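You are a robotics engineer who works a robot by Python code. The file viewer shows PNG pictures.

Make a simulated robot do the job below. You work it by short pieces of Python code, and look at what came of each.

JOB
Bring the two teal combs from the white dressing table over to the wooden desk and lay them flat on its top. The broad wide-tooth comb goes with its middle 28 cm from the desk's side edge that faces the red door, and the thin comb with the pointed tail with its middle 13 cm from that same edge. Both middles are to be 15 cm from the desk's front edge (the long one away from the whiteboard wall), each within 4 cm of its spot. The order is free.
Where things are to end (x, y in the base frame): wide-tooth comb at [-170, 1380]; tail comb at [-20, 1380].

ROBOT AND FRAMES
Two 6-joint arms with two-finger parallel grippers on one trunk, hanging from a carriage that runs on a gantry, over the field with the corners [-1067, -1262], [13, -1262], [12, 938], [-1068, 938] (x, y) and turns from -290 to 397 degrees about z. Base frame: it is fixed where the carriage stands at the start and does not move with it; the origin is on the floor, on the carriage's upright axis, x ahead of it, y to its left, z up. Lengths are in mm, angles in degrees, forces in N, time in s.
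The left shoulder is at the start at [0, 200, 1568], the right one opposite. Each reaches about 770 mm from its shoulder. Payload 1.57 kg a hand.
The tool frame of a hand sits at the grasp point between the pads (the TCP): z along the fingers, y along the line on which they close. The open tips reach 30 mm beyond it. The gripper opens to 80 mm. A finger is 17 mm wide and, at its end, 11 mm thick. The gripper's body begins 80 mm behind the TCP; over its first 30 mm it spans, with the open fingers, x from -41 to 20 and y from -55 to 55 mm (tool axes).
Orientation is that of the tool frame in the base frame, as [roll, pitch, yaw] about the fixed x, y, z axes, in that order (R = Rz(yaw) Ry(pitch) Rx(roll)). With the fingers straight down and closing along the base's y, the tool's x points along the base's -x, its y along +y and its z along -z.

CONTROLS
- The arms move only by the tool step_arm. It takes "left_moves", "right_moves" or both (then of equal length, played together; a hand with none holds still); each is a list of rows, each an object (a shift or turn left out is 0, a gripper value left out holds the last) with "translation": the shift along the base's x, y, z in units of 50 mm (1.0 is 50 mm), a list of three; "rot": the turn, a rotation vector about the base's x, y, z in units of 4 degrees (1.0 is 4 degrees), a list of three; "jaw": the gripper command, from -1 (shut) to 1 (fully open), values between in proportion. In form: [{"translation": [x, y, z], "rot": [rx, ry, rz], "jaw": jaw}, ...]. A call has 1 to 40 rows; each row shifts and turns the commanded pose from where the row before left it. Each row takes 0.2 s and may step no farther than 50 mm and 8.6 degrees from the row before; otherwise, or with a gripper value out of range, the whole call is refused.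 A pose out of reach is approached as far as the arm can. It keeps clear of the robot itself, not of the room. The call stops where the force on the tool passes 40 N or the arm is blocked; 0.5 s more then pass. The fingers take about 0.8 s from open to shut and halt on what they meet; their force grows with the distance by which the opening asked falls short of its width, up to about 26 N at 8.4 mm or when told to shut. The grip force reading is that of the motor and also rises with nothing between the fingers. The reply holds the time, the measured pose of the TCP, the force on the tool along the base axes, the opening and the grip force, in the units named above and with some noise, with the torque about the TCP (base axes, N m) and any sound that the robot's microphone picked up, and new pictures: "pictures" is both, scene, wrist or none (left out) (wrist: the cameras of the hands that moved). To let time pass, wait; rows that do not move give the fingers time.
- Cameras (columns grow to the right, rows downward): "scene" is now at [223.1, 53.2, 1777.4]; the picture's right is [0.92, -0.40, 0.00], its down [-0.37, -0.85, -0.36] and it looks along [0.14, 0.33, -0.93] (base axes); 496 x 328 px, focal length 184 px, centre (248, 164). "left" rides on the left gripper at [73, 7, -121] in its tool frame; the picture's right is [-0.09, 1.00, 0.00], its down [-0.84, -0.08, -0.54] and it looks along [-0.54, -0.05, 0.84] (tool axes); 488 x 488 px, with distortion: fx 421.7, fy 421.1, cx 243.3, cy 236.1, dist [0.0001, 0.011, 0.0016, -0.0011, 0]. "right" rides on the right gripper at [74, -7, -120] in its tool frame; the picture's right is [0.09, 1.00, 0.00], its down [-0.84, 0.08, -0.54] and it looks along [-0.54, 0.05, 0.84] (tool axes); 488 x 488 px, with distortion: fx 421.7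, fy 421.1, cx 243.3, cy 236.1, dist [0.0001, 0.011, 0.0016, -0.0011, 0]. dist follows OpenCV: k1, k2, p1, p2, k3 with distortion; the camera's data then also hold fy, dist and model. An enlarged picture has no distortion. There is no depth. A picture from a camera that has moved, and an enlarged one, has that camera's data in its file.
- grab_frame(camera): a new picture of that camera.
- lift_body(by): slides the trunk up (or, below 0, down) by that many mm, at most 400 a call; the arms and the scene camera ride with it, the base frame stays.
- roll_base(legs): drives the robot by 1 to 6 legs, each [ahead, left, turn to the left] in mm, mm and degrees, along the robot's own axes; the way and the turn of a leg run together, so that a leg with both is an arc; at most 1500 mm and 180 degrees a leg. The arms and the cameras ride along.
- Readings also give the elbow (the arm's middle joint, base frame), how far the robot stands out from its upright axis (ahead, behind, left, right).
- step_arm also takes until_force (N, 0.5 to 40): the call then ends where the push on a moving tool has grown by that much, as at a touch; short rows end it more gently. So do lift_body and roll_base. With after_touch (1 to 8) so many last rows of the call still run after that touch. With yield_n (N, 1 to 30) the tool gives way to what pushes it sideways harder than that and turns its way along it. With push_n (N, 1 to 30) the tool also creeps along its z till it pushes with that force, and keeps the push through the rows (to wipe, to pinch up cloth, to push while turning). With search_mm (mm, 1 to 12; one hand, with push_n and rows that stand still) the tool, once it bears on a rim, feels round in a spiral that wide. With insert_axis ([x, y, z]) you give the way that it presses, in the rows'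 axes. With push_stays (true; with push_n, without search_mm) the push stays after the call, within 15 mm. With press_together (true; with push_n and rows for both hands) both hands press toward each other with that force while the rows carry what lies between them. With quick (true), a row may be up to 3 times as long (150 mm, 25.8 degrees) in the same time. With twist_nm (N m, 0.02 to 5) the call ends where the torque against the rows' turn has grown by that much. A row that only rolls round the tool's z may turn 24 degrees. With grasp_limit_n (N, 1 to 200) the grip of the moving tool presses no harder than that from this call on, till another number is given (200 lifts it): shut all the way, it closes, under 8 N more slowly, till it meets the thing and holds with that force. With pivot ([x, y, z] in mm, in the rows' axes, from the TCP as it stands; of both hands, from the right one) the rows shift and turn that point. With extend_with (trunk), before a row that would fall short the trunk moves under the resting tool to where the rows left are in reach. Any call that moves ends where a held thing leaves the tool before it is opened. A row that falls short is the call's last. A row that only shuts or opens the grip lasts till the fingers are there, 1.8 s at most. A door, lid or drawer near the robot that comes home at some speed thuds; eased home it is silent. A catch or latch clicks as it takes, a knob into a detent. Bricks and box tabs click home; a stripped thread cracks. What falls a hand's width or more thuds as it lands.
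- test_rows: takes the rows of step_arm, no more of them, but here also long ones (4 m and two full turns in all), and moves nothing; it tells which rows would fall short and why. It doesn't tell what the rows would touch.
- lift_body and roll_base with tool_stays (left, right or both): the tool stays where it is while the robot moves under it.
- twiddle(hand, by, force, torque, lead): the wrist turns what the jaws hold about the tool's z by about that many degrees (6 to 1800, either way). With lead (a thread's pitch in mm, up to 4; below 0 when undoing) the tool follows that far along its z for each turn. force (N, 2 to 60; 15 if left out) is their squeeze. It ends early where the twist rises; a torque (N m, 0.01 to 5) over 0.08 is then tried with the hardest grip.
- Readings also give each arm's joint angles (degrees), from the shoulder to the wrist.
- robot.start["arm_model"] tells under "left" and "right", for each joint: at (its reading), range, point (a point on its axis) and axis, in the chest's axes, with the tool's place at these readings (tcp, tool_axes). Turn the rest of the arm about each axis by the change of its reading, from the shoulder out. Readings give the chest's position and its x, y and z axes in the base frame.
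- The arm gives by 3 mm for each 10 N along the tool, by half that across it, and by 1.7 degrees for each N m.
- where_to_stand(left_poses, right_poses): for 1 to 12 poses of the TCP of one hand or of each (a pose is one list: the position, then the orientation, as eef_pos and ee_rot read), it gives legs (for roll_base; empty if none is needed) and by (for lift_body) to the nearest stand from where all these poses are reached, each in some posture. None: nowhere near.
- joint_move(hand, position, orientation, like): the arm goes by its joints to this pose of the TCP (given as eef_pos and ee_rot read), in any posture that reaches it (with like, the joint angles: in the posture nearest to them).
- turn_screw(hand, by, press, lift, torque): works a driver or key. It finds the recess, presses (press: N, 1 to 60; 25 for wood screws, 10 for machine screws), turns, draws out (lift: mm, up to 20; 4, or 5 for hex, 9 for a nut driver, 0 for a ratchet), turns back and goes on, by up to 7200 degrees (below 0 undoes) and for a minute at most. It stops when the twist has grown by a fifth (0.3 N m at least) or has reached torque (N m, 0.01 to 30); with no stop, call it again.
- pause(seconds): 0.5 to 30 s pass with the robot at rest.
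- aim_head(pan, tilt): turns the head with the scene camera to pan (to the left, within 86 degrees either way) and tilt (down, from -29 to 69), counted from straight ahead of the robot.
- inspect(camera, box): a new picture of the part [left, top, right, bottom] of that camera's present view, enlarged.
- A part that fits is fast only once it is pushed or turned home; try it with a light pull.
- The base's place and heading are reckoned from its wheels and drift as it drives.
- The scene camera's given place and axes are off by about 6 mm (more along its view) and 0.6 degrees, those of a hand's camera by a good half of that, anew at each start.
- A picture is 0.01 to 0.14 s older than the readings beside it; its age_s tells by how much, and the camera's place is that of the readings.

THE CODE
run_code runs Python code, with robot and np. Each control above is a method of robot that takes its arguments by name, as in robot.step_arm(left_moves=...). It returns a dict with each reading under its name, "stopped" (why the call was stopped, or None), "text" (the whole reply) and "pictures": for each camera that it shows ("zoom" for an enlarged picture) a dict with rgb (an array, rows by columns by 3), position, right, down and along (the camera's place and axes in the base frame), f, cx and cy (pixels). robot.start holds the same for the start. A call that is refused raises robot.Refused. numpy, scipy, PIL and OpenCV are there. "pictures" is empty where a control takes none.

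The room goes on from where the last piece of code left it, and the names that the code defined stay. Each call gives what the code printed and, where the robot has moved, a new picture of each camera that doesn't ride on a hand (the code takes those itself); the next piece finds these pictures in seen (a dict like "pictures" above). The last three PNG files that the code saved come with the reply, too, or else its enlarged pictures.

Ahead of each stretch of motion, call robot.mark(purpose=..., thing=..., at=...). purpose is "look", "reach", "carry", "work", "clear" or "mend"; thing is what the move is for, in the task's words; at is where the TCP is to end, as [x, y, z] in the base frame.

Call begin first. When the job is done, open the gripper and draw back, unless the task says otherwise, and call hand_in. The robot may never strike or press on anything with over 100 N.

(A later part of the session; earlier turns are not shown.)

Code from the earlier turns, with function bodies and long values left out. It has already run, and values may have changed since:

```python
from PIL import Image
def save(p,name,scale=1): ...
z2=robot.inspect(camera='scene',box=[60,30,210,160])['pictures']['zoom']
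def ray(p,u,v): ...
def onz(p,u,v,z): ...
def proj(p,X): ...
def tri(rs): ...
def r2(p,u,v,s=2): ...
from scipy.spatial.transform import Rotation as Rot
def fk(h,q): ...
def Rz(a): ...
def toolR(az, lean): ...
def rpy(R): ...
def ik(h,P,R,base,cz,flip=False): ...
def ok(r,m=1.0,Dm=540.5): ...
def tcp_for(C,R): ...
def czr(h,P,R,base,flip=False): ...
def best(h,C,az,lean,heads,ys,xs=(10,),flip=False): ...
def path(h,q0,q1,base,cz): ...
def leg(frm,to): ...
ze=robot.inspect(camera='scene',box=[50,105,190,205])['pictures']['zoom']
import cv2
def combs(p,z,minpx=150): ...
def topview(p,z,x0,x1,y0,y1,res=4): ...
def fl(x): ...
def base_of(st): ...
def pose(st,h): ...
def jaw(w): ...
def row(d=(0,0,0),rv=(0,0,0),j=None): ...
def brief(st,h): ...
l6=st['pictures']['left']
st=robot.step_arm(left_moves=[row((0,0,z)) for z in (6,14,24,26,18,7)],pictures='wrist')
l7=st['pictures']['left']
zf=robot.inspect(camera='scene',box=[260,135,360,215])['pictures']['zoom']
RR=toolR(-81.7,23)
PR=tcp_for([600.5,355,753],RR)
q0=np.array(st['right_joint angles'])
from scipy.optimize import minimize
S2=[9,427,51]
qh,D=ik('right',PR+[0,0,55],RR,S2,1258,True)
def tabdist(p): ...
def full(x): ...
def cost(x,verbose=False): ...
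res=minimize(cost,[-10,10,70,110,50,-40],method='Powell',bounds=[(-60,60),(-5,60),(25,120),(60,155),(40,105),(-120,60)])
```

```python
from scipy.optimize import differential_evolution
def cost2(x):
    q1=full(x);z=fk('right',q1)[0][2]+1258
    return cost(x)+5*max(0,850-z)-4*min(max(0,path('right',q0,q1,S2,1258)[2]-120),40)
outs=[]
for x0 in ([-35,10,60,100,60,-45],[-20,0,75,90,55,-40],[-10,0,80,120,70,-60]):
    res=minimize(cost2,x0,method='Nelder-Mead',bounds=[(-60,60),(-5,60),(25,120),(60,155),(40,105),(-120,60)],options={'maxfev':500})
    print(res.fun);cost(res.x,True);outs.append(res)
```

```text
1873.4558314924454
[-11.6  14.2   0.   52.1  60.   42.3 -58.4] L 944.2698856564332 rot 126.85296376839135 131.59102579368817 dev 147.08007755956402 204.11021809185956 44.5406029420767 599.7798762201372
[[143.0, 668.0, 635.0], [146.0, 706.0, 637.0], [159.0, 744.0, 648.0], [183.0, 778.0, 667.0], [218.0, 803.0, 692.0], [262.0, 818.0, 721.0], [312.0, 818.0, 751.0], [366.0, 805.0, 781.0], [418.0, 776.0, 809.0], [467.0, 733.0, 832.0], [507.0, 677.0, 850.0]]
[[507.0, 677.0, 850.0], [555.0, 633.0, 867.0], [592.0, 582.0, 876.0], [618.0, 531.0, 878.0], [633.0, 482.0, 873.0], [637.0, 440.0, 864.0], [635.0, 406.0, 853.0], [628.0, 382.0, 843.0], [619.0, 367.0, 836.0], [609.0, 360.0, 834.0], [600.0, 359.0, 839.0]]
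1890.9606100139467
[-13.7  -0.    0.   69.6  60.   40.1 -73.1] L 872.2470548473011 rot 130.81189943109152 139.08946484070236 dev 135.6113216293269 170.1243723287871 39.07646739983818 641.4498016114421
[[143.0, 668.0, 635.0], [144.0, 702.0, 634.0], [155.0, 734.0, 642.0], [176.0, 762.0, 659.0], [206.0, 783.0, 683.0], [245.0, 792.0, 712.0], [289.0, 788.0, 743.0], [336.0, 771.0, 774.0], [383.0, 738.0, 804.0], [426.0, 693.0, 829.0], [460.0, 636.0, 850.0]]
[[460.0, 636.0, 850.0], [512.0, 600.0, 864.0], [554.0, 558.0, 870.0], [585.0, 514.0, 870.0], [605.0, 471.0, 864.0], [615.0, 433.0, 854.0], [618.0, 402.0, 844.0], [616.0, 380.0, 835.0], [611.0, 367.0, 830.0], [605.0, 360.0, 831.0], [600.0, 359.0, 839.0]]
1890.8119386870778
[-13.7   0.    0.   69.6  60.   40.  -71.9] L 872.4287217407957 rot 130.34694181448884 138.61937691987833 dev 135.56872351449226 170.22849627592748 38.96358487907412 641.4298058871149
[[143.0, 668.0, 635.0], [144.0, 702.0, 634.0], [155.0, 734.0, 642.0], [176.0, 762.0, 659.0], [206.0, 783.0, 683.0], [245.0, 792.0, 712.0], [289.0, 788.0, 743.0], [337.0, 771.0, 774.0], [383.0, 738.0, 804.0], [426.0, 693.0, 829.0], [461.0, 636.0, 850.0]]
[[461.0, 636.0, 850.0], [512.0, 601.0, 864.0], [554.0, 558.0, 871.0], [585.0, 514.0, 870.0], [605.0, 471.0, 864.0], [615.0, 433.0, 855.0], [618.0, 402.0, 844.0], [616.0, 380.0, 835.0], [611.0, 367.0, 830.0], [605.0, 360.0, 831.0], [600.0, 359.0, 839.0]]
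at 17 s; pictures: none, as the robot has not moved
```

```python
def world(h,q,base,cz):
    p,R,_=fk(h,q);B=Rz(base[2]);return B@p+[base[0],base[1],cz],B@R
def slerp(R0,R1,t): return Rot.from_rotvec(t*Rot.from_matrix(R1@R0.T).as_rotvec()).as_matrix()@R0
q1=np.array([-15,15,0,60,80,50,-55.])
cost(q1[[0,1,3,4,5,6]],True)
P1,R1=world('right',q1,S2,1258);P2=PR+[0,0,55]
for t in np.linspace(0,1,9):
    P=P1+(P2-P1)*t;R=slerp(R1,RR,t)
    print(P,ik('right',P,R,S2,1258,True),min(tabdist(P+R@v) for v in ([8,50,30],[8,-50,30],[95,0,-110])))
```

```text
[-15.  15.   0.  60.  80.  50. -55.] L 983.5170276822154 rot 138.99707563564317 110.16176036354787 dev 185.12930807500425 202.59898231728437 40.75430890061341 598.203406096097
[[143.0, 668.0, 635.0], [138.0, 716.0, 642.0], [147.0, 763.0, 661.0], [171.0, 803.0, 690.0], [208.0, 833.0, 725.0], [258.0, 847.0, 763.0], [314.0, 844.0, 800.0], [373.0, 822.0, 831.0], [429.0, 784.0, 854.0], [477.0, 731.0, 869.0], [513.0, 668.0, 873.0]]
[[513.0, 668.0, 873.0], [552.0, 625.0, 875.0], [582.0, 581.0, 873.0], [603.0, 537.0, 868.0], [616.0, 495.0, 860.0], [622.0, 459.0, 852.0], [622.0, 428.0, 844.0], [619.0, 403.0, 837.0], [613.0, 384.0, 834.0], [606.0, 369.0, 834.0], [600.0, 359.0, 839.0]]
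[513.  667.8 872.5] (array([-15.,  15.,   0.,  60.,  80.,  50., -55.]), np.float64(500.4422552661445)) 154.085227161151
[523.8 629.2 868.3] (array([-13.8,  12.8,   0. ,  69.8,  96.9,  56.2, -65.7]), np.float64(481.08790113654635)) 113.94069128727764
[534.7 590.5 864.1] (array([-10.8,  12.2,   0. ,  77.4, 110. ,  63.9, -73.2]), np.float64(463.5699985816124)) 81.2237191453075
[545.6 551.9 859.9] (array([ -6.1,  13. ,   0. ,  83. , 120.7,  72.2, -78.6]), np.float64(449.4769465059782)) 63.2083408696858
[556.5 513.3 855.7] (array([  0.1,  15. ,   0. ,  86.2, 129.6,  80.5, -82.5]), np.float64(440.8093617691901)) 56.92849137906376
[567.3 474.7 851.5] (array([  7.4,  18.4,   0. ,  86.6, 137.4,  88.5, -85.1]), np.float64(439.6833030593121)) 52.74210688495418
[578.2 436.1 847.3] (array([ 15.6,  23.1,   0. ,  83.6, 144.4,  95.6, -86.3]), np.float64(447.86524080582103)) 50.648542767172785
[589.1 397.5 843.1] (array([ 23.9,  29.2,   0. ,  76.3, 150.7, 101.1, -86.1]), np.float64(466.28973664465735)) 50.537614433496515
[599.9 358.9 838.9] (array([ 32.1,  37.2,   0. ,  63. , 156.7, 103.6, -84.3]), np.float64(494.8026376348582)) 52.19536447354312
at 17 s; pictures: none, as the robot has not moved
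```

```python
robot.mark(purpose='reach',thing='tail comb',at=fl(PR))
st=robot.roll_base(legs=[[0,0,51+22.9]]);print(st['stopped'],st['robot x, y, heading']);brief(st,'left')
if st['stopped'] is None:
    q1=np.array([-14,13,0,58,68,45,-57.])
    P1,R1=world('right',q1,base_of(st),st['chest position'][2]);print(P1,rpy(R1))
    try:
        st=robot.joint_move(hand='right',position=fl(P1),orientation=fl(rpy(R1)),like=fl(q1));brief(st,'right')
    except robot.Refused as e: print('refused',e)
l8=robot.grab_frame(camera='left')['pictures']['left'];r2p=robot.grab_frame(camera='right')['pictures']['right']
Image.fromarray(np.hstack([l8['rgb'],r2p['rgb']])).save('w.png')
```

```text
None [10.7, 424.7, 50.8]
None 20.9 {'eef_pos': [162.7, 919.9, 880.1], 'ee_rot': [-179.9, 23.1, 161.6], 'contact_force': [0.9, 0.0, -1.2], 'torque': [0.01, 0.02, -0.01], 'width': 16.5, 'grasp_force': 25.7, 'joint angles': [9.6, 39.6, 0.0, 68.0, -156.8, 101.9, 107.4], 'elbow': [-35.3, 744.9, 1044.9]} [7.3, 428.8, 1258.6]
   corner [166.4 918.6 849.2]
[501.2 674.8 867.5] [74.7 85.6 98.4]
None 23.6 {'eef_pos': [501.9, 674.7, 867.7], 'ee_rot': [75.9, 85.4, 99.5], 'contact_force': [-0.3, 0.0, 0.1], 'torque': [-0.02, 0.02, -0.02], 'width': 79.7, 'grasp_force': 0.0, 'joint angles': [-14.2, 13.0, 0.0, 58.0, 68.2, 45.1, -57.0], 'elbow': [208.0, 394.8, 971.3]} [7.5, 428.8, 1258.3]
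   corner [529.3 687.4 859.8]
at 24 s; pictures: scene, w.png
```

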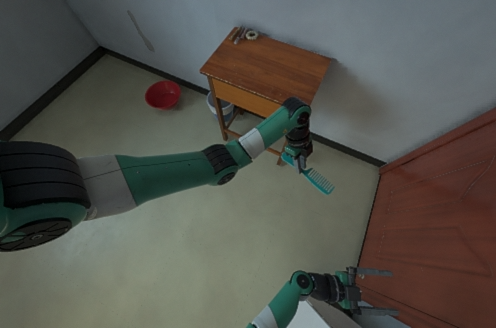

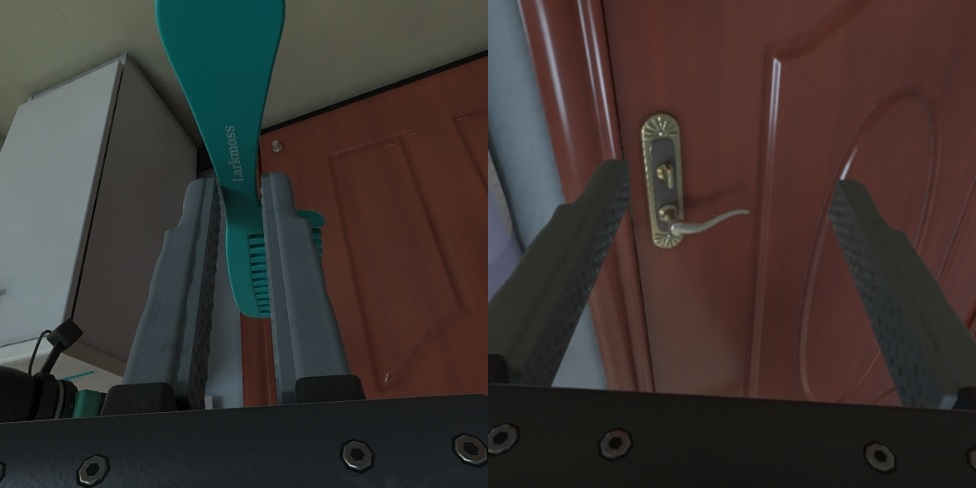

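```python
zg=robot.inspect(camera='scene',box=[190,15,345,120])['pictures']['zoom'];save(zg,'zg.png',2)
def ease(n):
    w=np.ones(n);w[0]=w[-1]=0.45
    if n>5: w[1]=w[-2]=0.85
    return np.concatenate([[0],np.cumsum(w)/w.sum()])
def rows_from(poses,j=None):
    return [row(b[0]-a[0],np.degrees(Rot.from_matrix(b[1]@a[1].T).as_rotvec()),j) for a,b in zip(poses[:-1],poses[1:])]
P1,R1=pose(st,'right');P2=PR+[0,0,55]
ang=np.degrees(Rot.from_matrix(RR@R1.T).magnitude());n=int(np.ceil(ang/8+1.4));print(ang,n)
poses=[(P1+(P2-P1)*t,slerp(R1,RR,t)) for t in ease(n)]
cl=[min(tabdist(P+R@v) for v in ([8,50,30],[8,-50,30],[100,0,-110],[100,0,-160])) for P,R in poses];print(np.array(cl))
rows=rows_from(poses,jaw(42))
t=robot.test_rows(right_moves=rows)['text'];print(t)
if min(cl)>40 and 'every row' in t:
    st=robot.step_arm(right_moves=rows,pictures='wrist');brief(st,'right')
    r3=st['pictures']['right'];save(r3,'r3.png',2)
    Image.fromarray(topview(r3,758,470,650,250,510,3)).save('tv.png')
```

```text
117.42935449611552 17
[146.9 145.7 136.  115.   96.3  80.8  69.8  64.3  60.3  57.   54.3  52.3
  50.9  50.2  50.1  50.7  51.6  52.2]
every row is in reach
None 27.7 {'eef_pos': [597.7, 359.6, 839.5], 'ee_rot': [-179.9, 23.1, 98.6], 'contact_force': [0.2, -0.4, -1.2], 'torque': [-0.03, -0.01, 0.02], 'width': 42.1, 'grasp_force': 0.0, 'joint angles': [31.6, 37.4, 0.0, 62.6, 156.7, 103.4, -84.4], 'elbow': [362.6, 370.1, 1040.0], "joints allow a turn about the tool's z of": [250.0, -80.0]} [7.4, 428.8, 1258.3]
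   corner [598.2 355.7 808.6]
at 28 s; pictures: scene, zg.png, r3.png, tv.png
```

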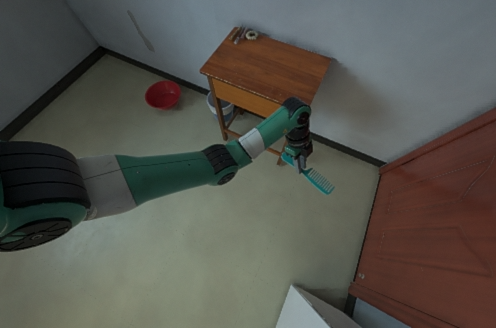

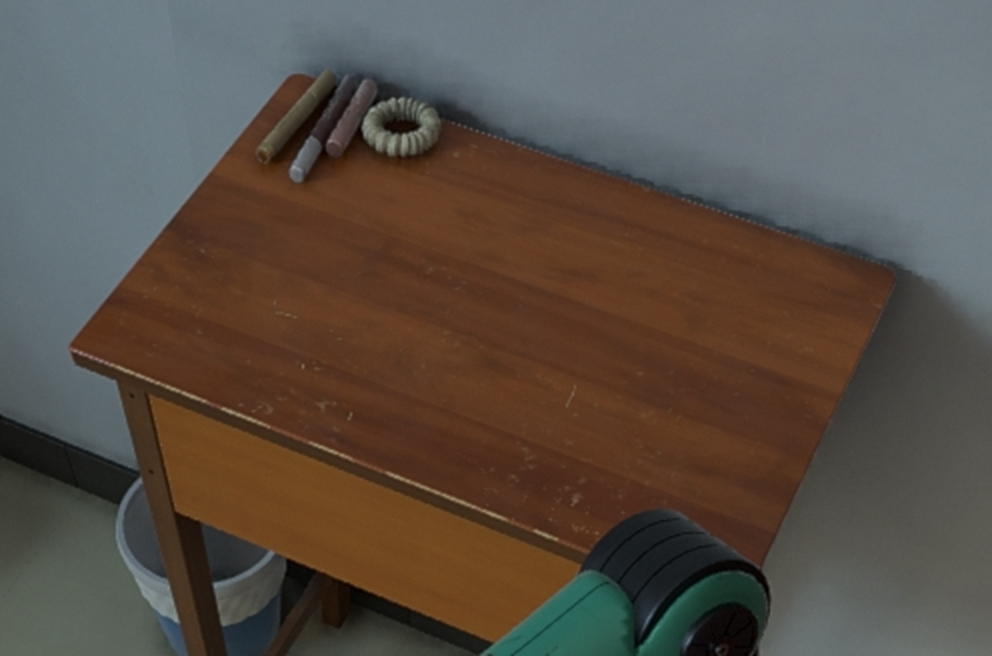

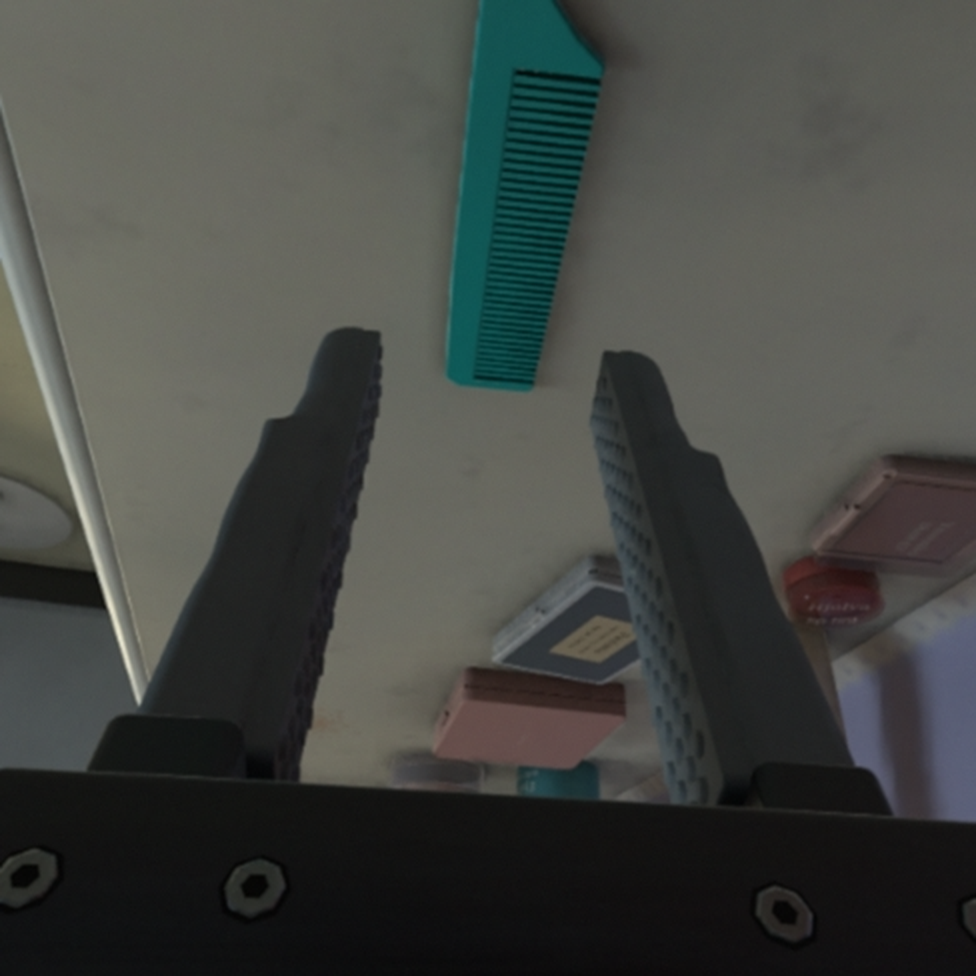

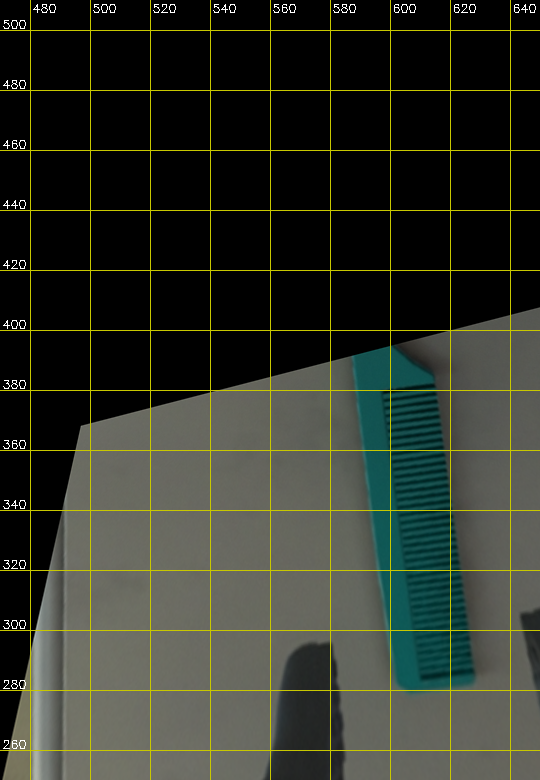

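```python
P,R=pose(st,'right')
for t in ([8.5,-21,30],[8.5,21,30]): print(t,2*proj(r3,P+R@t))
print([onz(r3,u/2,v/2,758) for u,v in [(473,70),(603,70),(462,170),(583,175),(447,370),(535,384)]])
print(tri([ray(z2,117,202),r2(zg,71,349)]),tri([ray(z2,301,46),r2(ze,372,72),r2(zg,896,270)]),tri([r2(ze,322,355),r2(zg,572,395)]),tri([r2(ze,421,390),r2(zg,576,499)]))
print(robot.test_rows(right_moves=[row((7,0,-58))])['text'])
print(ik('right',P+[7,0,-58],R,base_of(st),1258.3,True))
```

```text
[8.5, -21, 30] [373.  322.6]
[8.5, 21, 30] [589.4 341.1]
[array([589.1, 377.6, 758. ]), array([614.7, 384.4, 758. ]), array([591.9, 353.7, 758. ]), array([618.9, 359.6, 758. ]), array([602. , 284.8, 758. ]), array([628.8, 285.8, 758. ])]
(array([-502.7, 1253.6,  725.1]), [np.float64(0.020504098893184906), np.float64(0.020504098893225083)]) (array([ 105.3, 1584.5,  777.5]), [np.float64(6.196098035057679), np.float64(3.7945218553759026), np.float64(7.463413711801604)]) (array([ -47.3, 1220.1,  902.9]), [np.float64(0.7651053122888228), np.float64(0.7651053122887123)]) (array([  -5.7, 1123.4,  922.3]), [np.float64(1.6034572337205626), np.float64(1.603457233720781)])
every row is in reach
(array([ 32. ,  41.5,   0. ,  40.7, 157.3,  86.8, -77.8]), np.float64(528.0743667206762))
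at 28 s; pictures: scene
```

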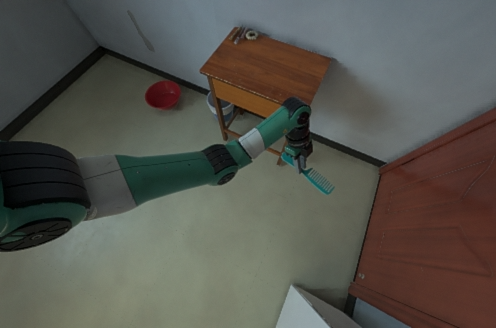

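```python
P,R=pose(st,'right')
PR=tcp_for([603.5,357,753],R)
robot.mark(purpose='reach',thing='tail comb',at=fl(PR))
d=PR+[0,0,9]-P
st=robot.step_arm(right_moves=[row(d*f) for f in (0.25,0.37,0.26,0.12)],pictures='wrist');brief(st,'right')
r4=st['pictures']['right']
if st['stopped'] is None:
    st=robot.step_arm(right_moves=[row((0,0,-3)),row((0,0,-2))]+[row((0,0,-1))]*9,until_force=3,pictures='wrist');brief(st,'right')
r5=st['pictures']['right'];save(r5,'r5.png',2)
```

```text
None 29.0 {'eef_pos': [603.7, 363.6, 794.2], 'ee_rot': [-179.9, 23.3, 98.3], 'contact_force': [-0.4, -0.3, 0.8], 'torque': [0.0, -0.01, -0.04], 'width': 42.1, 'grasp_force': 0.1, 'joint angles': [31.6, 40.0, 0.0, 46.5, 157.2, 91.0, -78.9], 'elbow': [371.9, 371.7, 1049.3], "joints allow a turn about the tool's z of": [250.0, -90.0]} [7.5, 428.8, 1258.3]
   corner [604.2 359.6 763.3]
stopped in row 8 (right hand): the force on the tool changed by as much as was asked; the commanded pose now lies on the row's line, as far along as the tool got 31.0 {'eef_pos': [604.6, 361.6, 784.5], 'ee_rot': [-180.0, 23.3, 98.4], 'contact_force': [-0.5, 0.5, 1.1], 'torque': [0.04, 0.0, 0.04], 'width': 42.1, 'grasp_force': 0.1, 'joint angles': [31.7, 40.8, 0.0, 42.8, 157.2, 88.2, -77.9], 'elbow': [375.6, 371.7, 1048.9], "joints allow a turn about the tool's z of": [250.0, -90.0]} [7.5, 428.8, 1258.2]
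   corner [605.2 357.6 753.6]
at 31 s; pictures: scene, r5.png
```

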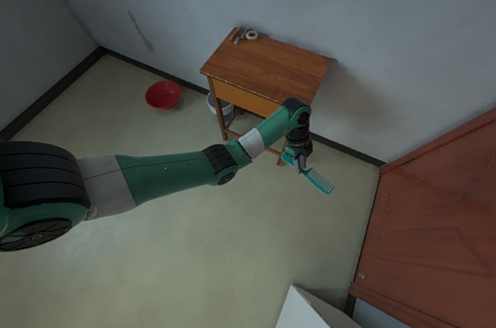

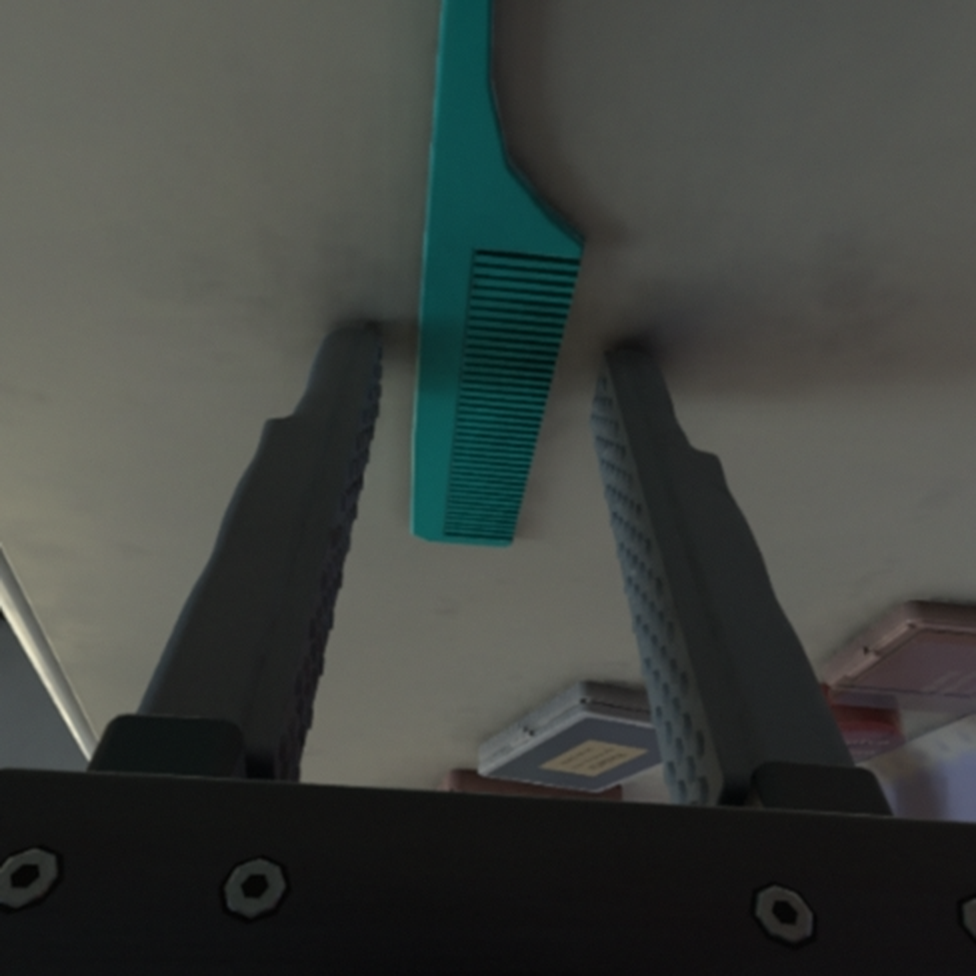

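```python
st=robot.step_arm(right_moves=[row(j=-1)],pictures='wrist');brief(st,'right')
r6=st['pictures']['right'];gR=st
ims=[r6['rgb']]
if 21<st['right_width']<31:
    robot.mark(purpose='carry',thing='tail comb',at=[0,1398,785])
    st=robot.step_arm(right_moves=[row((0,0,z)) for z in (6,14,23,24,17,6)],pictures='wrist');brief(st,'right')
    r7=st['pictures']['right'];ims.append(r7['rgb'])
Image.fromarray(np.hstack(ims)).save('w.png')
```

```text
None 31.8 {'eef_pos': [604.5, 361.5, 784.7], 'ee_rot': [-180.0, 23.3, 98.4], 'contact_force': [-0.6, 0.1, 0.8], 'mean force': [-0.54, 0.08, 0.42], 'torque': [0.02, 0.04, 0.01], 'width': 26.1, 'grasp_force': 25.9, 'joint angles': [31.7, 40.8, 0.0, 42.8, 157.2, 88.2, -77.9], 'elbow': [375.6, 371.7, 1048.9], "joints allow a turn about the tool's z of": [250.0, -90.0]} [7.5, 428.8, 1258.3]
   corner [605.1 357.5 753.8]
None 33.4 {'eef_pos': [605.6, 361.5, 875.4], 'ee_rot': [-180.0, 23.2, 98.4], 'contact_force': [-0.1, -0.3, -0.1], 'torque': [0.0, 0.0, -0.01], 'width': 26.1, 'grasp_force': 26.3, 'joint angles': [31.6, 39.5, 0.0, 67.0, 155.9, 109.3, -87.0], 'elbow': [369.1, 372.2, 1048.2], "joints allow a turn about the tool's z of": [260.0, -80.0]} [7.5, 428.8, 1258.3]
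   corner [606.2 357.5 844.5]
at 33 s; pictures: scene, w.png
```

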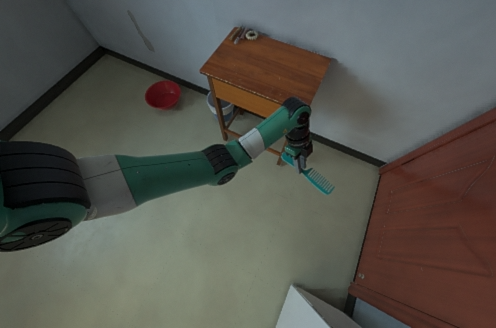

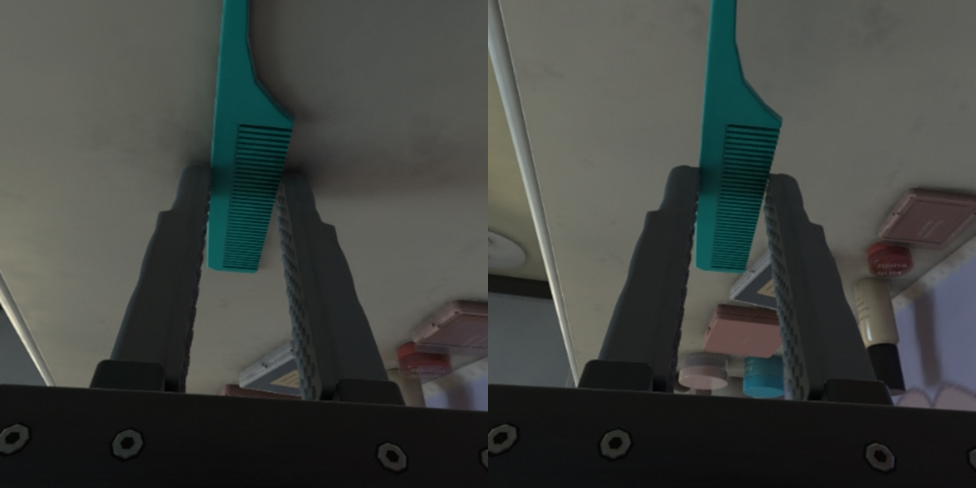

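```python
S3=[-165,930,86]
for h,C in (('left',[-188,1361,750]),('right',[0,1390,750])):
    R=toolR(24,23.1);P=tcp_for(C,R);print(h,ik(h,P,R,S3,1258,True),ik(h,P+[0,0,90],R,S3,1258,True))
robot.mark(purpose='carry',thing='wide-tooth comb and tail comb',at=[-192,1359,782])
lg=leg(st['robot x, y, heading'],S3);print(lg)
st=robot.roll_base(legs=[lg]);print(st['text'])
save(st['pictures']['scene'],'s3.png',3);s3=st['pictures']['scene']
l9=robot.grab_frame(camera='left')['pictures']['left'];r9=robot.grab_frame(camera='right')['pictures']['right']
Image.fromarray(np.hstack([l9['rgb'],r9['rgb']])).save('w.png')
```

```text
left (array([  -9.6,   23.9,    0. ,   72.6, -161.7,   82.3,  127.4]), np.float64(474.8337095168356)) (array([  -9.6,   26.6,    0. ,   90.1, -161.5,  101.5,  133.8]), np.float64(430.0548037273736))
right (array([-19.2,  40.8,   0. ,  42. , 156.8,  79.9, -95.3]), np.float64(526.7118196078247)) (array([ -19.2,   39.2,    0. ,   67.1,  156.7,  101.5, -104.5]), np.float64(486.7293122774269))
[411.3058949999903, 355.3215940620247, 35.3]
time: 36.9
left_eef_pos: [-137.5, 1311.6, 879.4]
left_ee_rot: [-179.9, 23.0, -174.3]
left_contact_force: [-0.3, -0.1, 0.3]
left_torque: [0.02, -0.03, 0.0]
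left_width: 0.1
left_grasp_force: 20.1
left_joint angles: [9.6, 39.7, 0.0, 68.1, -156.8, 102.0, 107.4]
left_elbow: [-249.9, 1068.4, 1046.2]
right_eef_pos: [492.6, 982.2, 874.1]
right_ee_rot: [-180.0, 23.2, 122.5]
right_contact_force: [-0.6, -0.7, -0.8]
right_torque: [0.0, -0.05, 0.01]
right_width: 26.1
right_grasp_force: 26.0
right_joint angles: [31.6, 39.5, 0.0, 67.0, 155.8, 109.3, -87.0]
right_elbow: [274.9, 898.4, 1049.3]
trunk travel left (down, up): [-258.0, 378.0]
robot x, y, heading: [-76.9, 795.8, 74.5]
stands out: [512.0, 94.0, 331.0, 533.0]
chest position: [-77.3, 798.9, 1259.6]
chest axes: [[0.2635, 0.9647, 0.0], [-0.9647, 0.2635, 0.0], [0.0, 0.0001, 1.0]]
head pan, tilt: [66.5, 68.8]
heard: thud
stopped in leg 1: the held thing left the tool; the commanded pose is now the measured one
at 37 s; pictures: scene, s3.png, w.png
```

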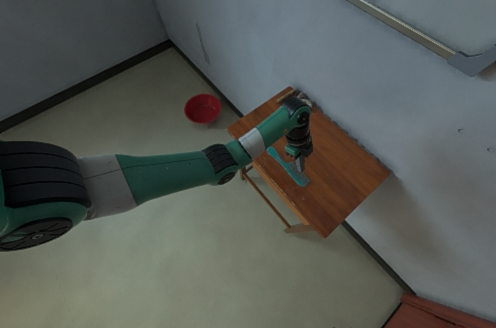

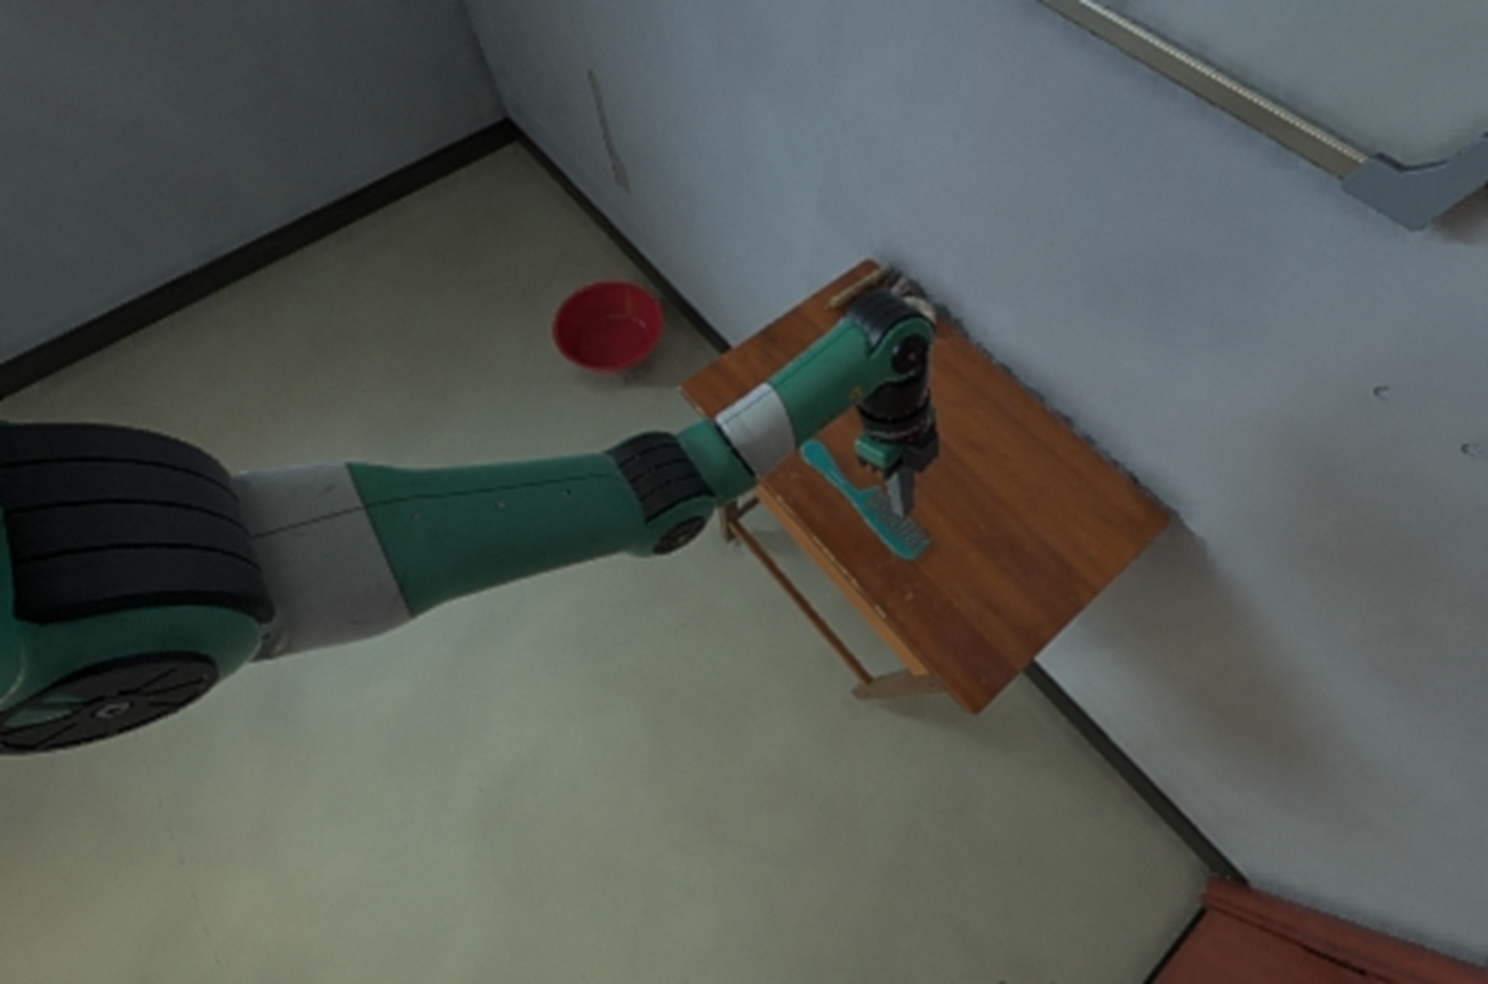

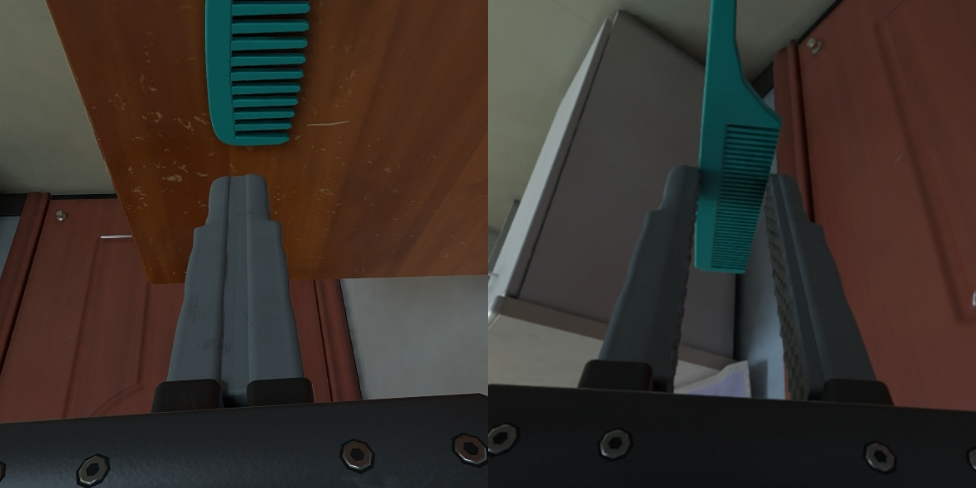

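```python
zh=robot.inspect(camera='scene',box=[215,80,400,245])['pictures']['zoom'];save(zh,'zh.png',3)
zi=robot.inspect(camera='scene',box=[255,140,335,205])['pictures']['zoom'];save(zi,'zi.png',2)
save(l9,'l9.png',2)
for X in combs(zi,756): print(len(X),X.mean(0),X.min(0),X.max(0))
def tealmask(p):
    hsv=cv2.cvtColor(np.ascontiguousarray(p['rgb']).astype(np.uint8),cv2.COLOR_RGB2HSV)
    return (hsv[...,0]>78)&(hsv[...,0]<98)&(hsv[...,1]>130)&(hsv[...,2]>35)
for n,p in (('l6',l6),('l7',l7),('l8',l8),('r6',r6),('r7',r7),('r9',r9)):
    m=tealmask(p);m[:,330:]=0;m[:,:140]=0;m[340:]=0
    print(n,[(v,np.nonzero(m[v])[0][[0,-1]].tolist()) for v in (5,100,250)],np.nonzero(m.sum(1)>5)[0].max())
```

```text
244 [-313.5 1330. ] [-331.  1315.8] [-298.7 1346.6]
1868 [-219.8 1388.3] [-249.4 1367.2] [-191.8 1412.2]
8845 [-168.2 1322.7] [-291.1 1300.3] [ -72.6 1354.1]
579 [-305.7 1215.7] [-328.6 1201.5] [-289.9 1224.2]
l6 [(5, [157, 284]), (100, [188, 265]), (250, [228, 265])] 316
l7 [(5, [157, 284]), (100, [188, 264]), (250, [228, 321])] 316
l8 [(5, [156, 284]), (100, [188, 265]), (250, [227, 320])] 316
r6 [(5, [223, 247]), (100, [216, 272]), (250, [208, 261])] 271
r7 [(5, [224, 247]), (100, [217, 271]), (250, [208, 260])] 271
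r9 [(5, [224, 247]), (100, [217, 273]), (250, [208, 261])] 273
at 37 s; pictures: zh.png, zi.png, l9.png
```

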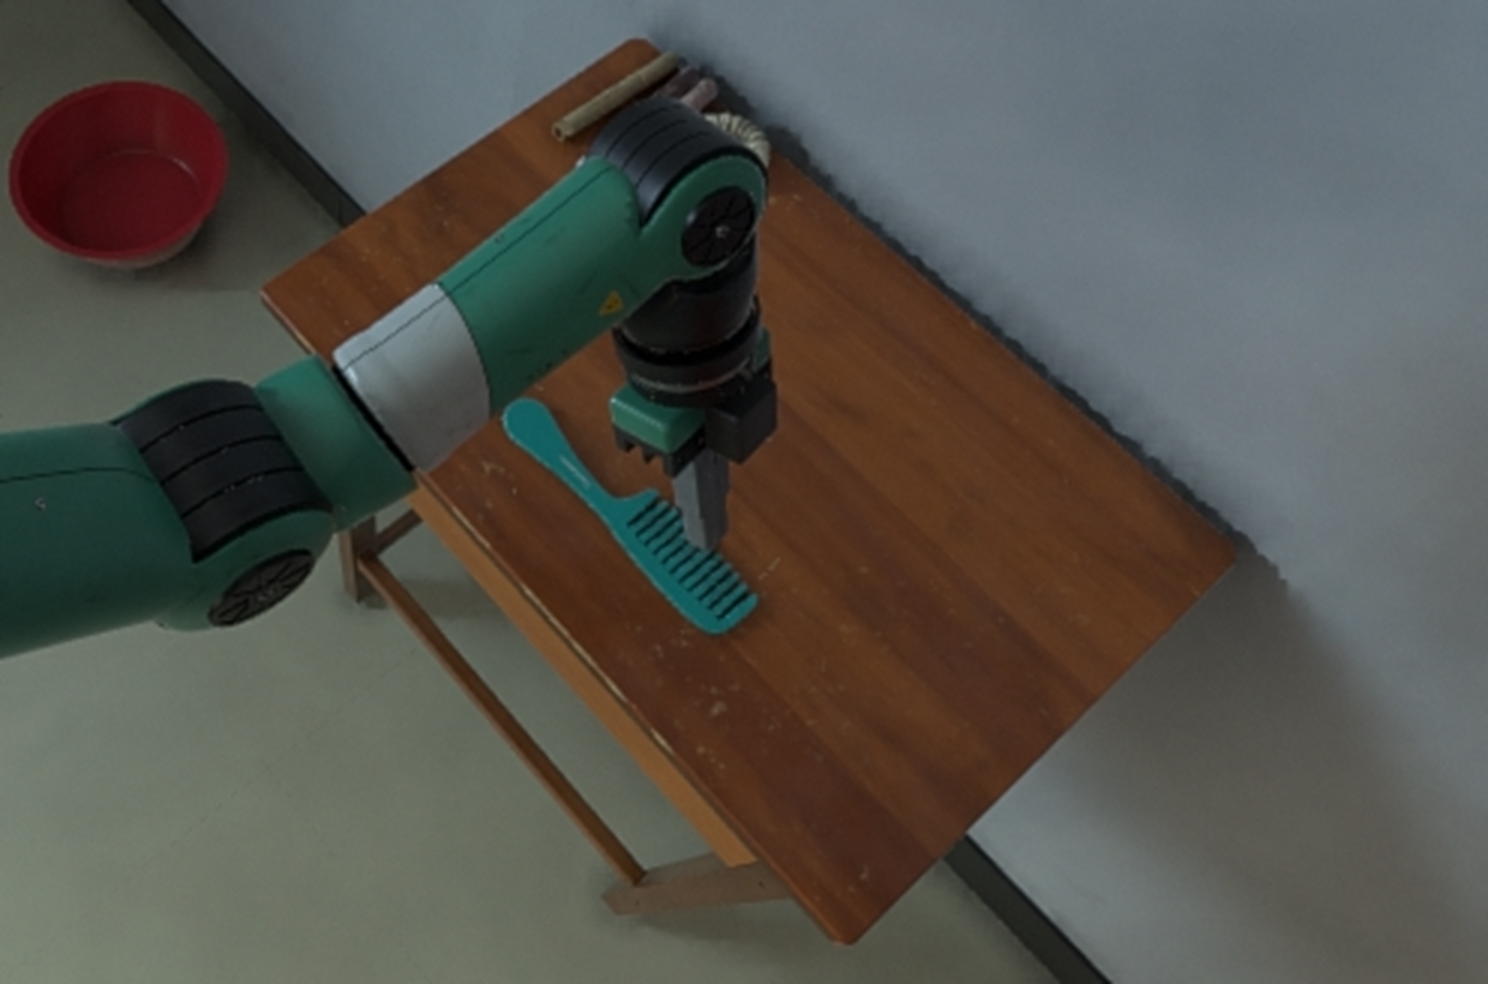

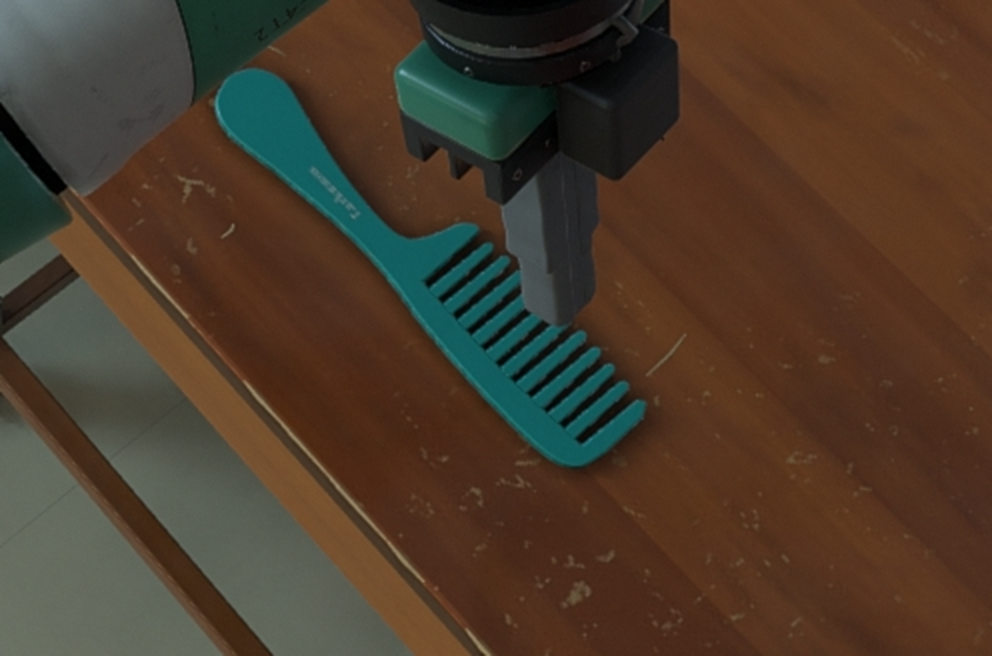

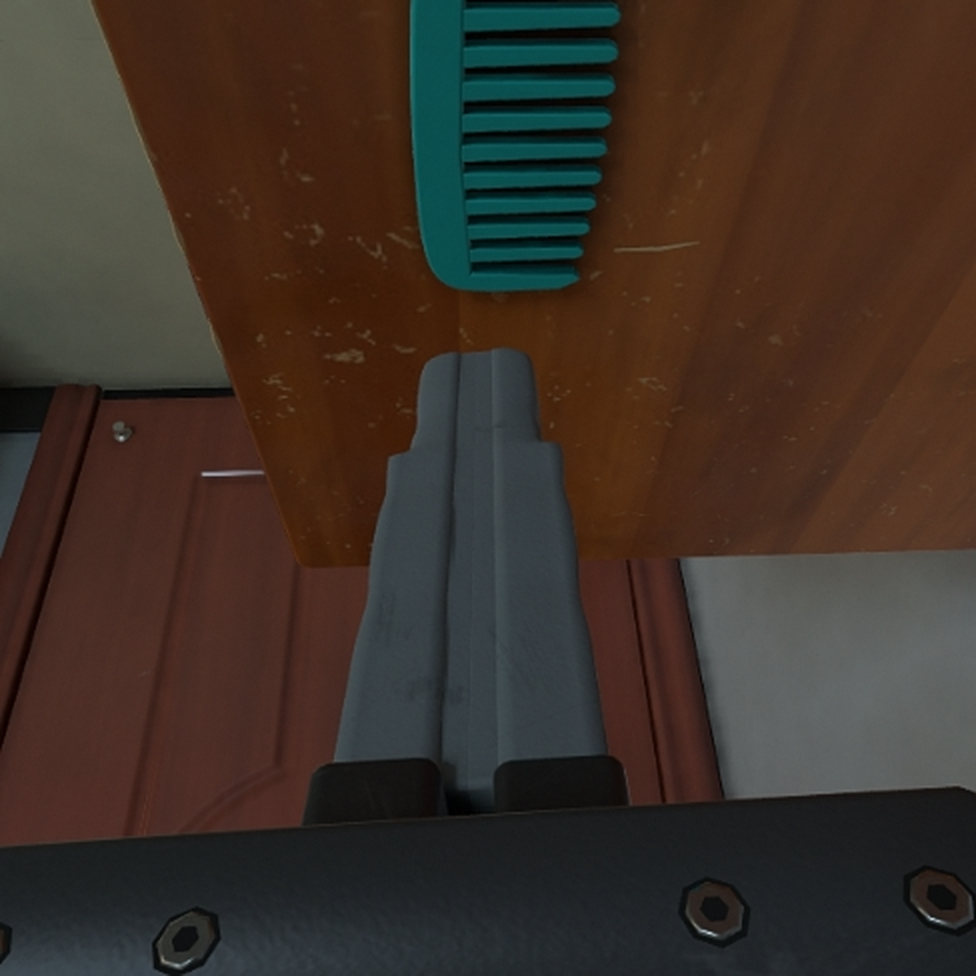

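```python
for a,b in (((471,274),(581,443)),((616,249),(647,375)),((698,242),(686,336)),((345,356),(577,594))):
    print(tri([r2(l9,a[0]+6,a[1]-8),r2(zi,*b)]))
for z in (750,760,770):
    print(z,[onz(zh,u/3,v/3,z)[:2] for u,v in [(259,293),(848,948),(1242,548),(638,34)]])
    print('   left cam',[onz(l9,(u+6)/2,(v-8)/2,z)[:2] for u,v in [(92,0),(205,310),(299,567),(975,549)]])
for z in (756,766,776):
    X=max(combs(zi,z),key=len);print(z,X.min(0),X.max(0),np.ptp(X[:,0]))
Image.fromarray(np.vstack([topview(p,768,-310,-40,1270,1390,4) for p in (zi,l9)])).save('tv.png')
```

```text
(array([ -80.9, 1312.9,  772.9]), [np.float64(0.9828027883208802), np.float64(0.9828027883210935)])
(array([ -84.1, 1356. ,  766.2]), [np.float64(0.6855044738759544), np.float64(0.6855044738757647)])
(array([ -85.8, 1380.3,  765.4]), [np.float64(0.6034656286589571), np.float64(0.6034656286585534)])
(array([ -40.6, 1271.5,  767.8]), [np.float64(1.5623680187287141), np.float64(1.562368018728753)])
750 [array([-482.1, 1232.5]), array([ 113.9, 1237.8]), array([ 109.5, 1641.6]), array([-485.8, 1632. ])]
   left cam [array([-148.4, 1221.9]), array([ -46.5, 1222.6]), array([ 137.1, 1224.5]), array([ 135.7, 1582.2])]
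760 [array([-476.4, 1229.6]), array([ 111.4, 1234.9]), array([ 107., 1633.]), array([-480.1, 1623.6])]
   left cam [array([-153.3, 1225.9]), array([ -56.2, 1226.6]), array([ 118.8, 1228.3]), array([ 117.4, 1569.1])]
770 [array([-470.7, 1226.8]), array([ 108.8, 1232. ]), array([ 104.5, 1624.5]), array([-474.3, 1615.2])]
   left cam [array([-158.2, 1229.8]), array([ -65.9, 1230.5]), array([ 100.4, 1232.1]), array([  99.1, 1556.1])]
756 [-291.1 1300.3] [ -72.6 1354.1] 218.50651224335246
766 [-288.  1296.5] [ -72.6 1349.6] 215.44018453856222
776 [-284.9 1292.7] [ -72.6 1345. ] 212.373856833772
at 37 s; pictures: tv.png
```

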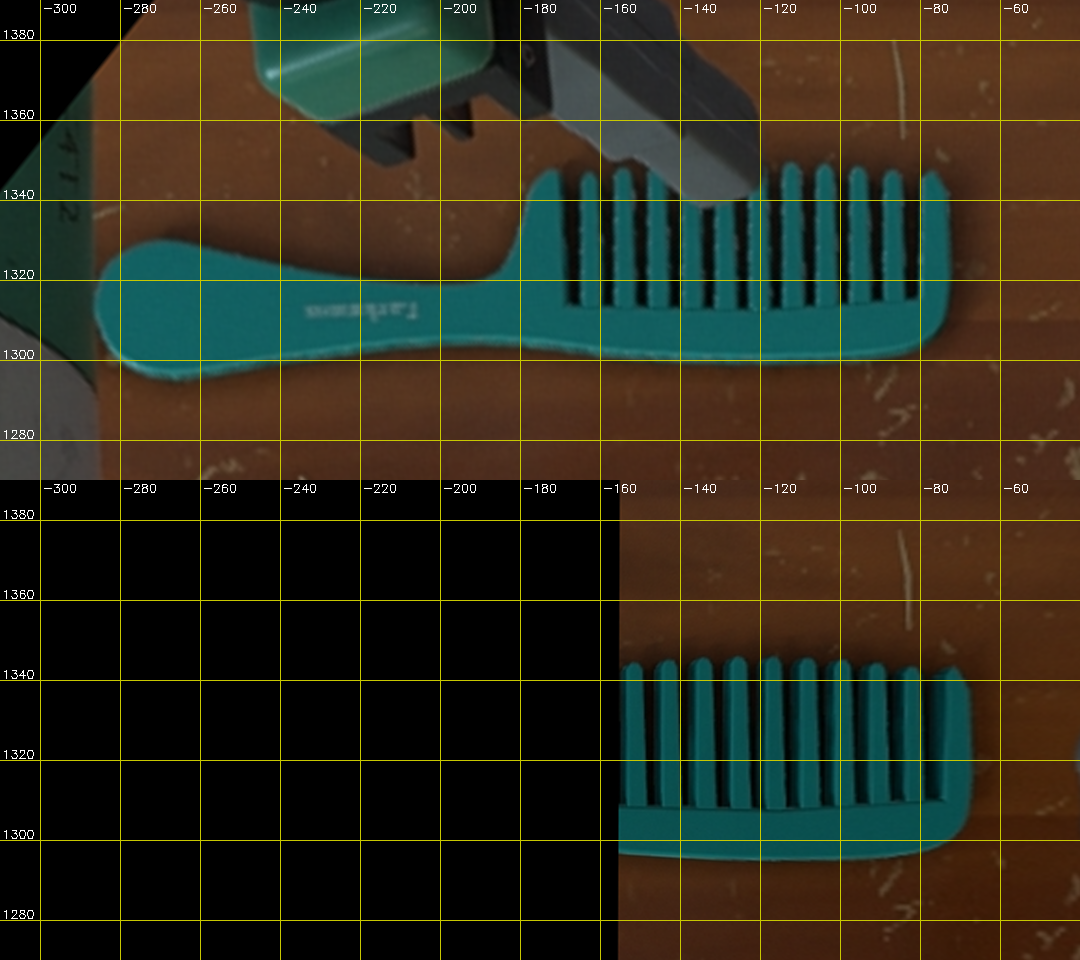

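```python
S3=[-55,925,91]
RT=toolR(62,23.3);u=np.array([np.cos(np.radians(62)),np.sin(np.radians(62)),0])
PT=tcp_for(np.array([-20,1380,764])+25*u,RT);print(PT)
print(ik('right',PT,RT,S3,1259,True),ik('right',PT+[0,0,80],RT,S3,1259,True))
for C,az in (([-165,1322,764],2),([-158,1386,764],25)):
    R=toolR(az,23);print(ik('left',tcp_for(C,R),R,S3,1259,True))
P1,R1=world('right',st['right_joint angles'],S3,1259)
for t in np.linspace(0,1,7):
    P=P1+(PT+[0,0,40]-P1)*t;R=slerp(R1,RT,t);print(P,ik('right',P,R,S3,1259,True))
```

```text
[ -10.2 1398.5  794.9]
(array([ -25.7,   35.3,    0. ,   55.6,  160.7,   77.6, -123.4]), np.float64(508.0418393474372)) (array([ -25.7,   36.1,    0. ,   73.6,  161.1,   95.4, -129.5]), np.float64(472.56434987185685))
(array([  -0.7,   25.4,    0. ,   73.3, -156.8,   97.3,   95. ]), np.float64(473.1373507108846))
(array([  -2.8,   32.1,    0. ,   61.6, -159.4,   83.3,  116.3]), np.float64(497.40021952758246))
[ 442.1 1260.4  874.5] (array([ 31.6,  39.5,   0. ,  67. , 155.8, 109.3, -87. ]), np.float64(486.9303979273205))
[ 366.7 1283.4  867.9] (array([ 20.8,  31.1,   0. ,  81. , 154.9, 111.9, -95.4]), np.float64(454.600677942959))
[ 291.3 1306.4  861.3] (array([   9.6,   26.4,    0. ,   87.7,  155. ,  111.3, -101.6]), np.float64(436.66815637421655))
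[ 215.9 1329.4  854.7] (array([  -1.4,   24.6,    0. ,   89.1,  155.7,  108.6, -107. ]), np.float64(432.8408977418929))
[ 140.6 1352.4  848.1] (array([ -11.2,   25.5,    0. ,   85.9,  156.9,  103.8, -112.5]), np.float64(441.5799454734471))
[  65.2 1375.5  841.5] (array([ -19.3,   28.9,    0. ,   78.5,  158.8,   96.8, -119. ]), np.float64(460.86318256846636))
[ -10.2 1398.5  834.9] (array([ -25.7,   34.9,    0. ,   66. ,  161.2,   87.1, -126.7]), np.float64(488.99057921111734))
at 37 s; pictures: none, as the robot has not moved
```

```python
robot.mark(purpose='carry',thing='tail comb',at=fl(PT))
st=robot.roll_base(legs=[leg(st['robot x, y, heading'],S3)]);print(st['stopped'],st['robot x, y, heading']);brief(st,'right');brief(st,'left')
if st['stopped'] is None and st['right_width']>20:
    P1,R1=pose(st,'right');P2=PT+[0,0,35]
    ang=np.degrees(Rot.from_matrix(RT@R1.T).magnitude());n=int(np.ceil(ang/7.5+1.4));print(ang,n)
    poses=[(P1+(P2-P1)*np.array([t,t,t**3]),slerp(R1,RT,t)) for t in ease(n)]
    st=robot.step_arm(right_moves=rows_from(poses),pictures='wrist');brief(st,'right')
    r10=st['pictures']['right'];save(r10,'r10.png',2)
zj=robot.inspect(camera='scene',box=[200,90,390,290])['pictures']['zoom'];save(zj,'zj.png',3)
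```

```text
None [-58.3, 926.4, 91.1]
None 38.5 {'eef_pos': [438.8, 1263.9, 874.8], 'ee_rot': [-179.9, 23.0, 138.9], 'contact_force': [0.1, -0.2, -1.4], 'torque': [0.01, -0.02, 0.0], 'width': 26.1, 'grasp_force': 26.3, 'joint angles': [31.6, 39.5, 0.0, 67.0, 155.8, 109.3, -87.0], 'elbow': [254.0, 1120.8, 1046.5]} [-56.2, 927.8, 1258.9]
   corner [ 441.7 1261.3  843.9]
None 38.5 {'eef_pos': [-259.9, 1400.9, 879.7], 'ee_rot': [-180.0, 23.2, -157.9], 'contact_force': [-0.3, 0.4, -0.8], 'torque': [-0.01, -0.02, -0.01], 'width': 0.1, 'grasp_force': 20.5, 'joint angles': [9.6, 39.7, 0.0, 68.0, -156.8, 101.9, 107.4], 'elbow': [-296.8, 1137.8, 1045.1]} [-56.2, 927.8, 1258.9]
   corner [-256.2 1402.4  848.8]
103.1396549668811 16
None 42.3 {'eef_pos': [-11.6, 1398.7, 828.6], 'ee_rot': [179.6, 23.5, -118.0], 'contact_force': [-0.4, 0.4, -0.5], 'torque': [-0.01, -0.03, -0.02], 'width': 26.1, 'grasp_force': 25.7, 'joint angles': [-25.5, 33.8, 0.0, 66.5, 161.2, 86.1, -126.5], 'elbow': [54.1, 1109.2, 1025.8], "joints allow a turn about the tool's z of": [290.0, -40.0]} [-56.1, 928.1, 1258.9]
   corner [  -9.8 1402.5  797.7]
at 42 s; pictures: scene, r10.png, zj.png
```

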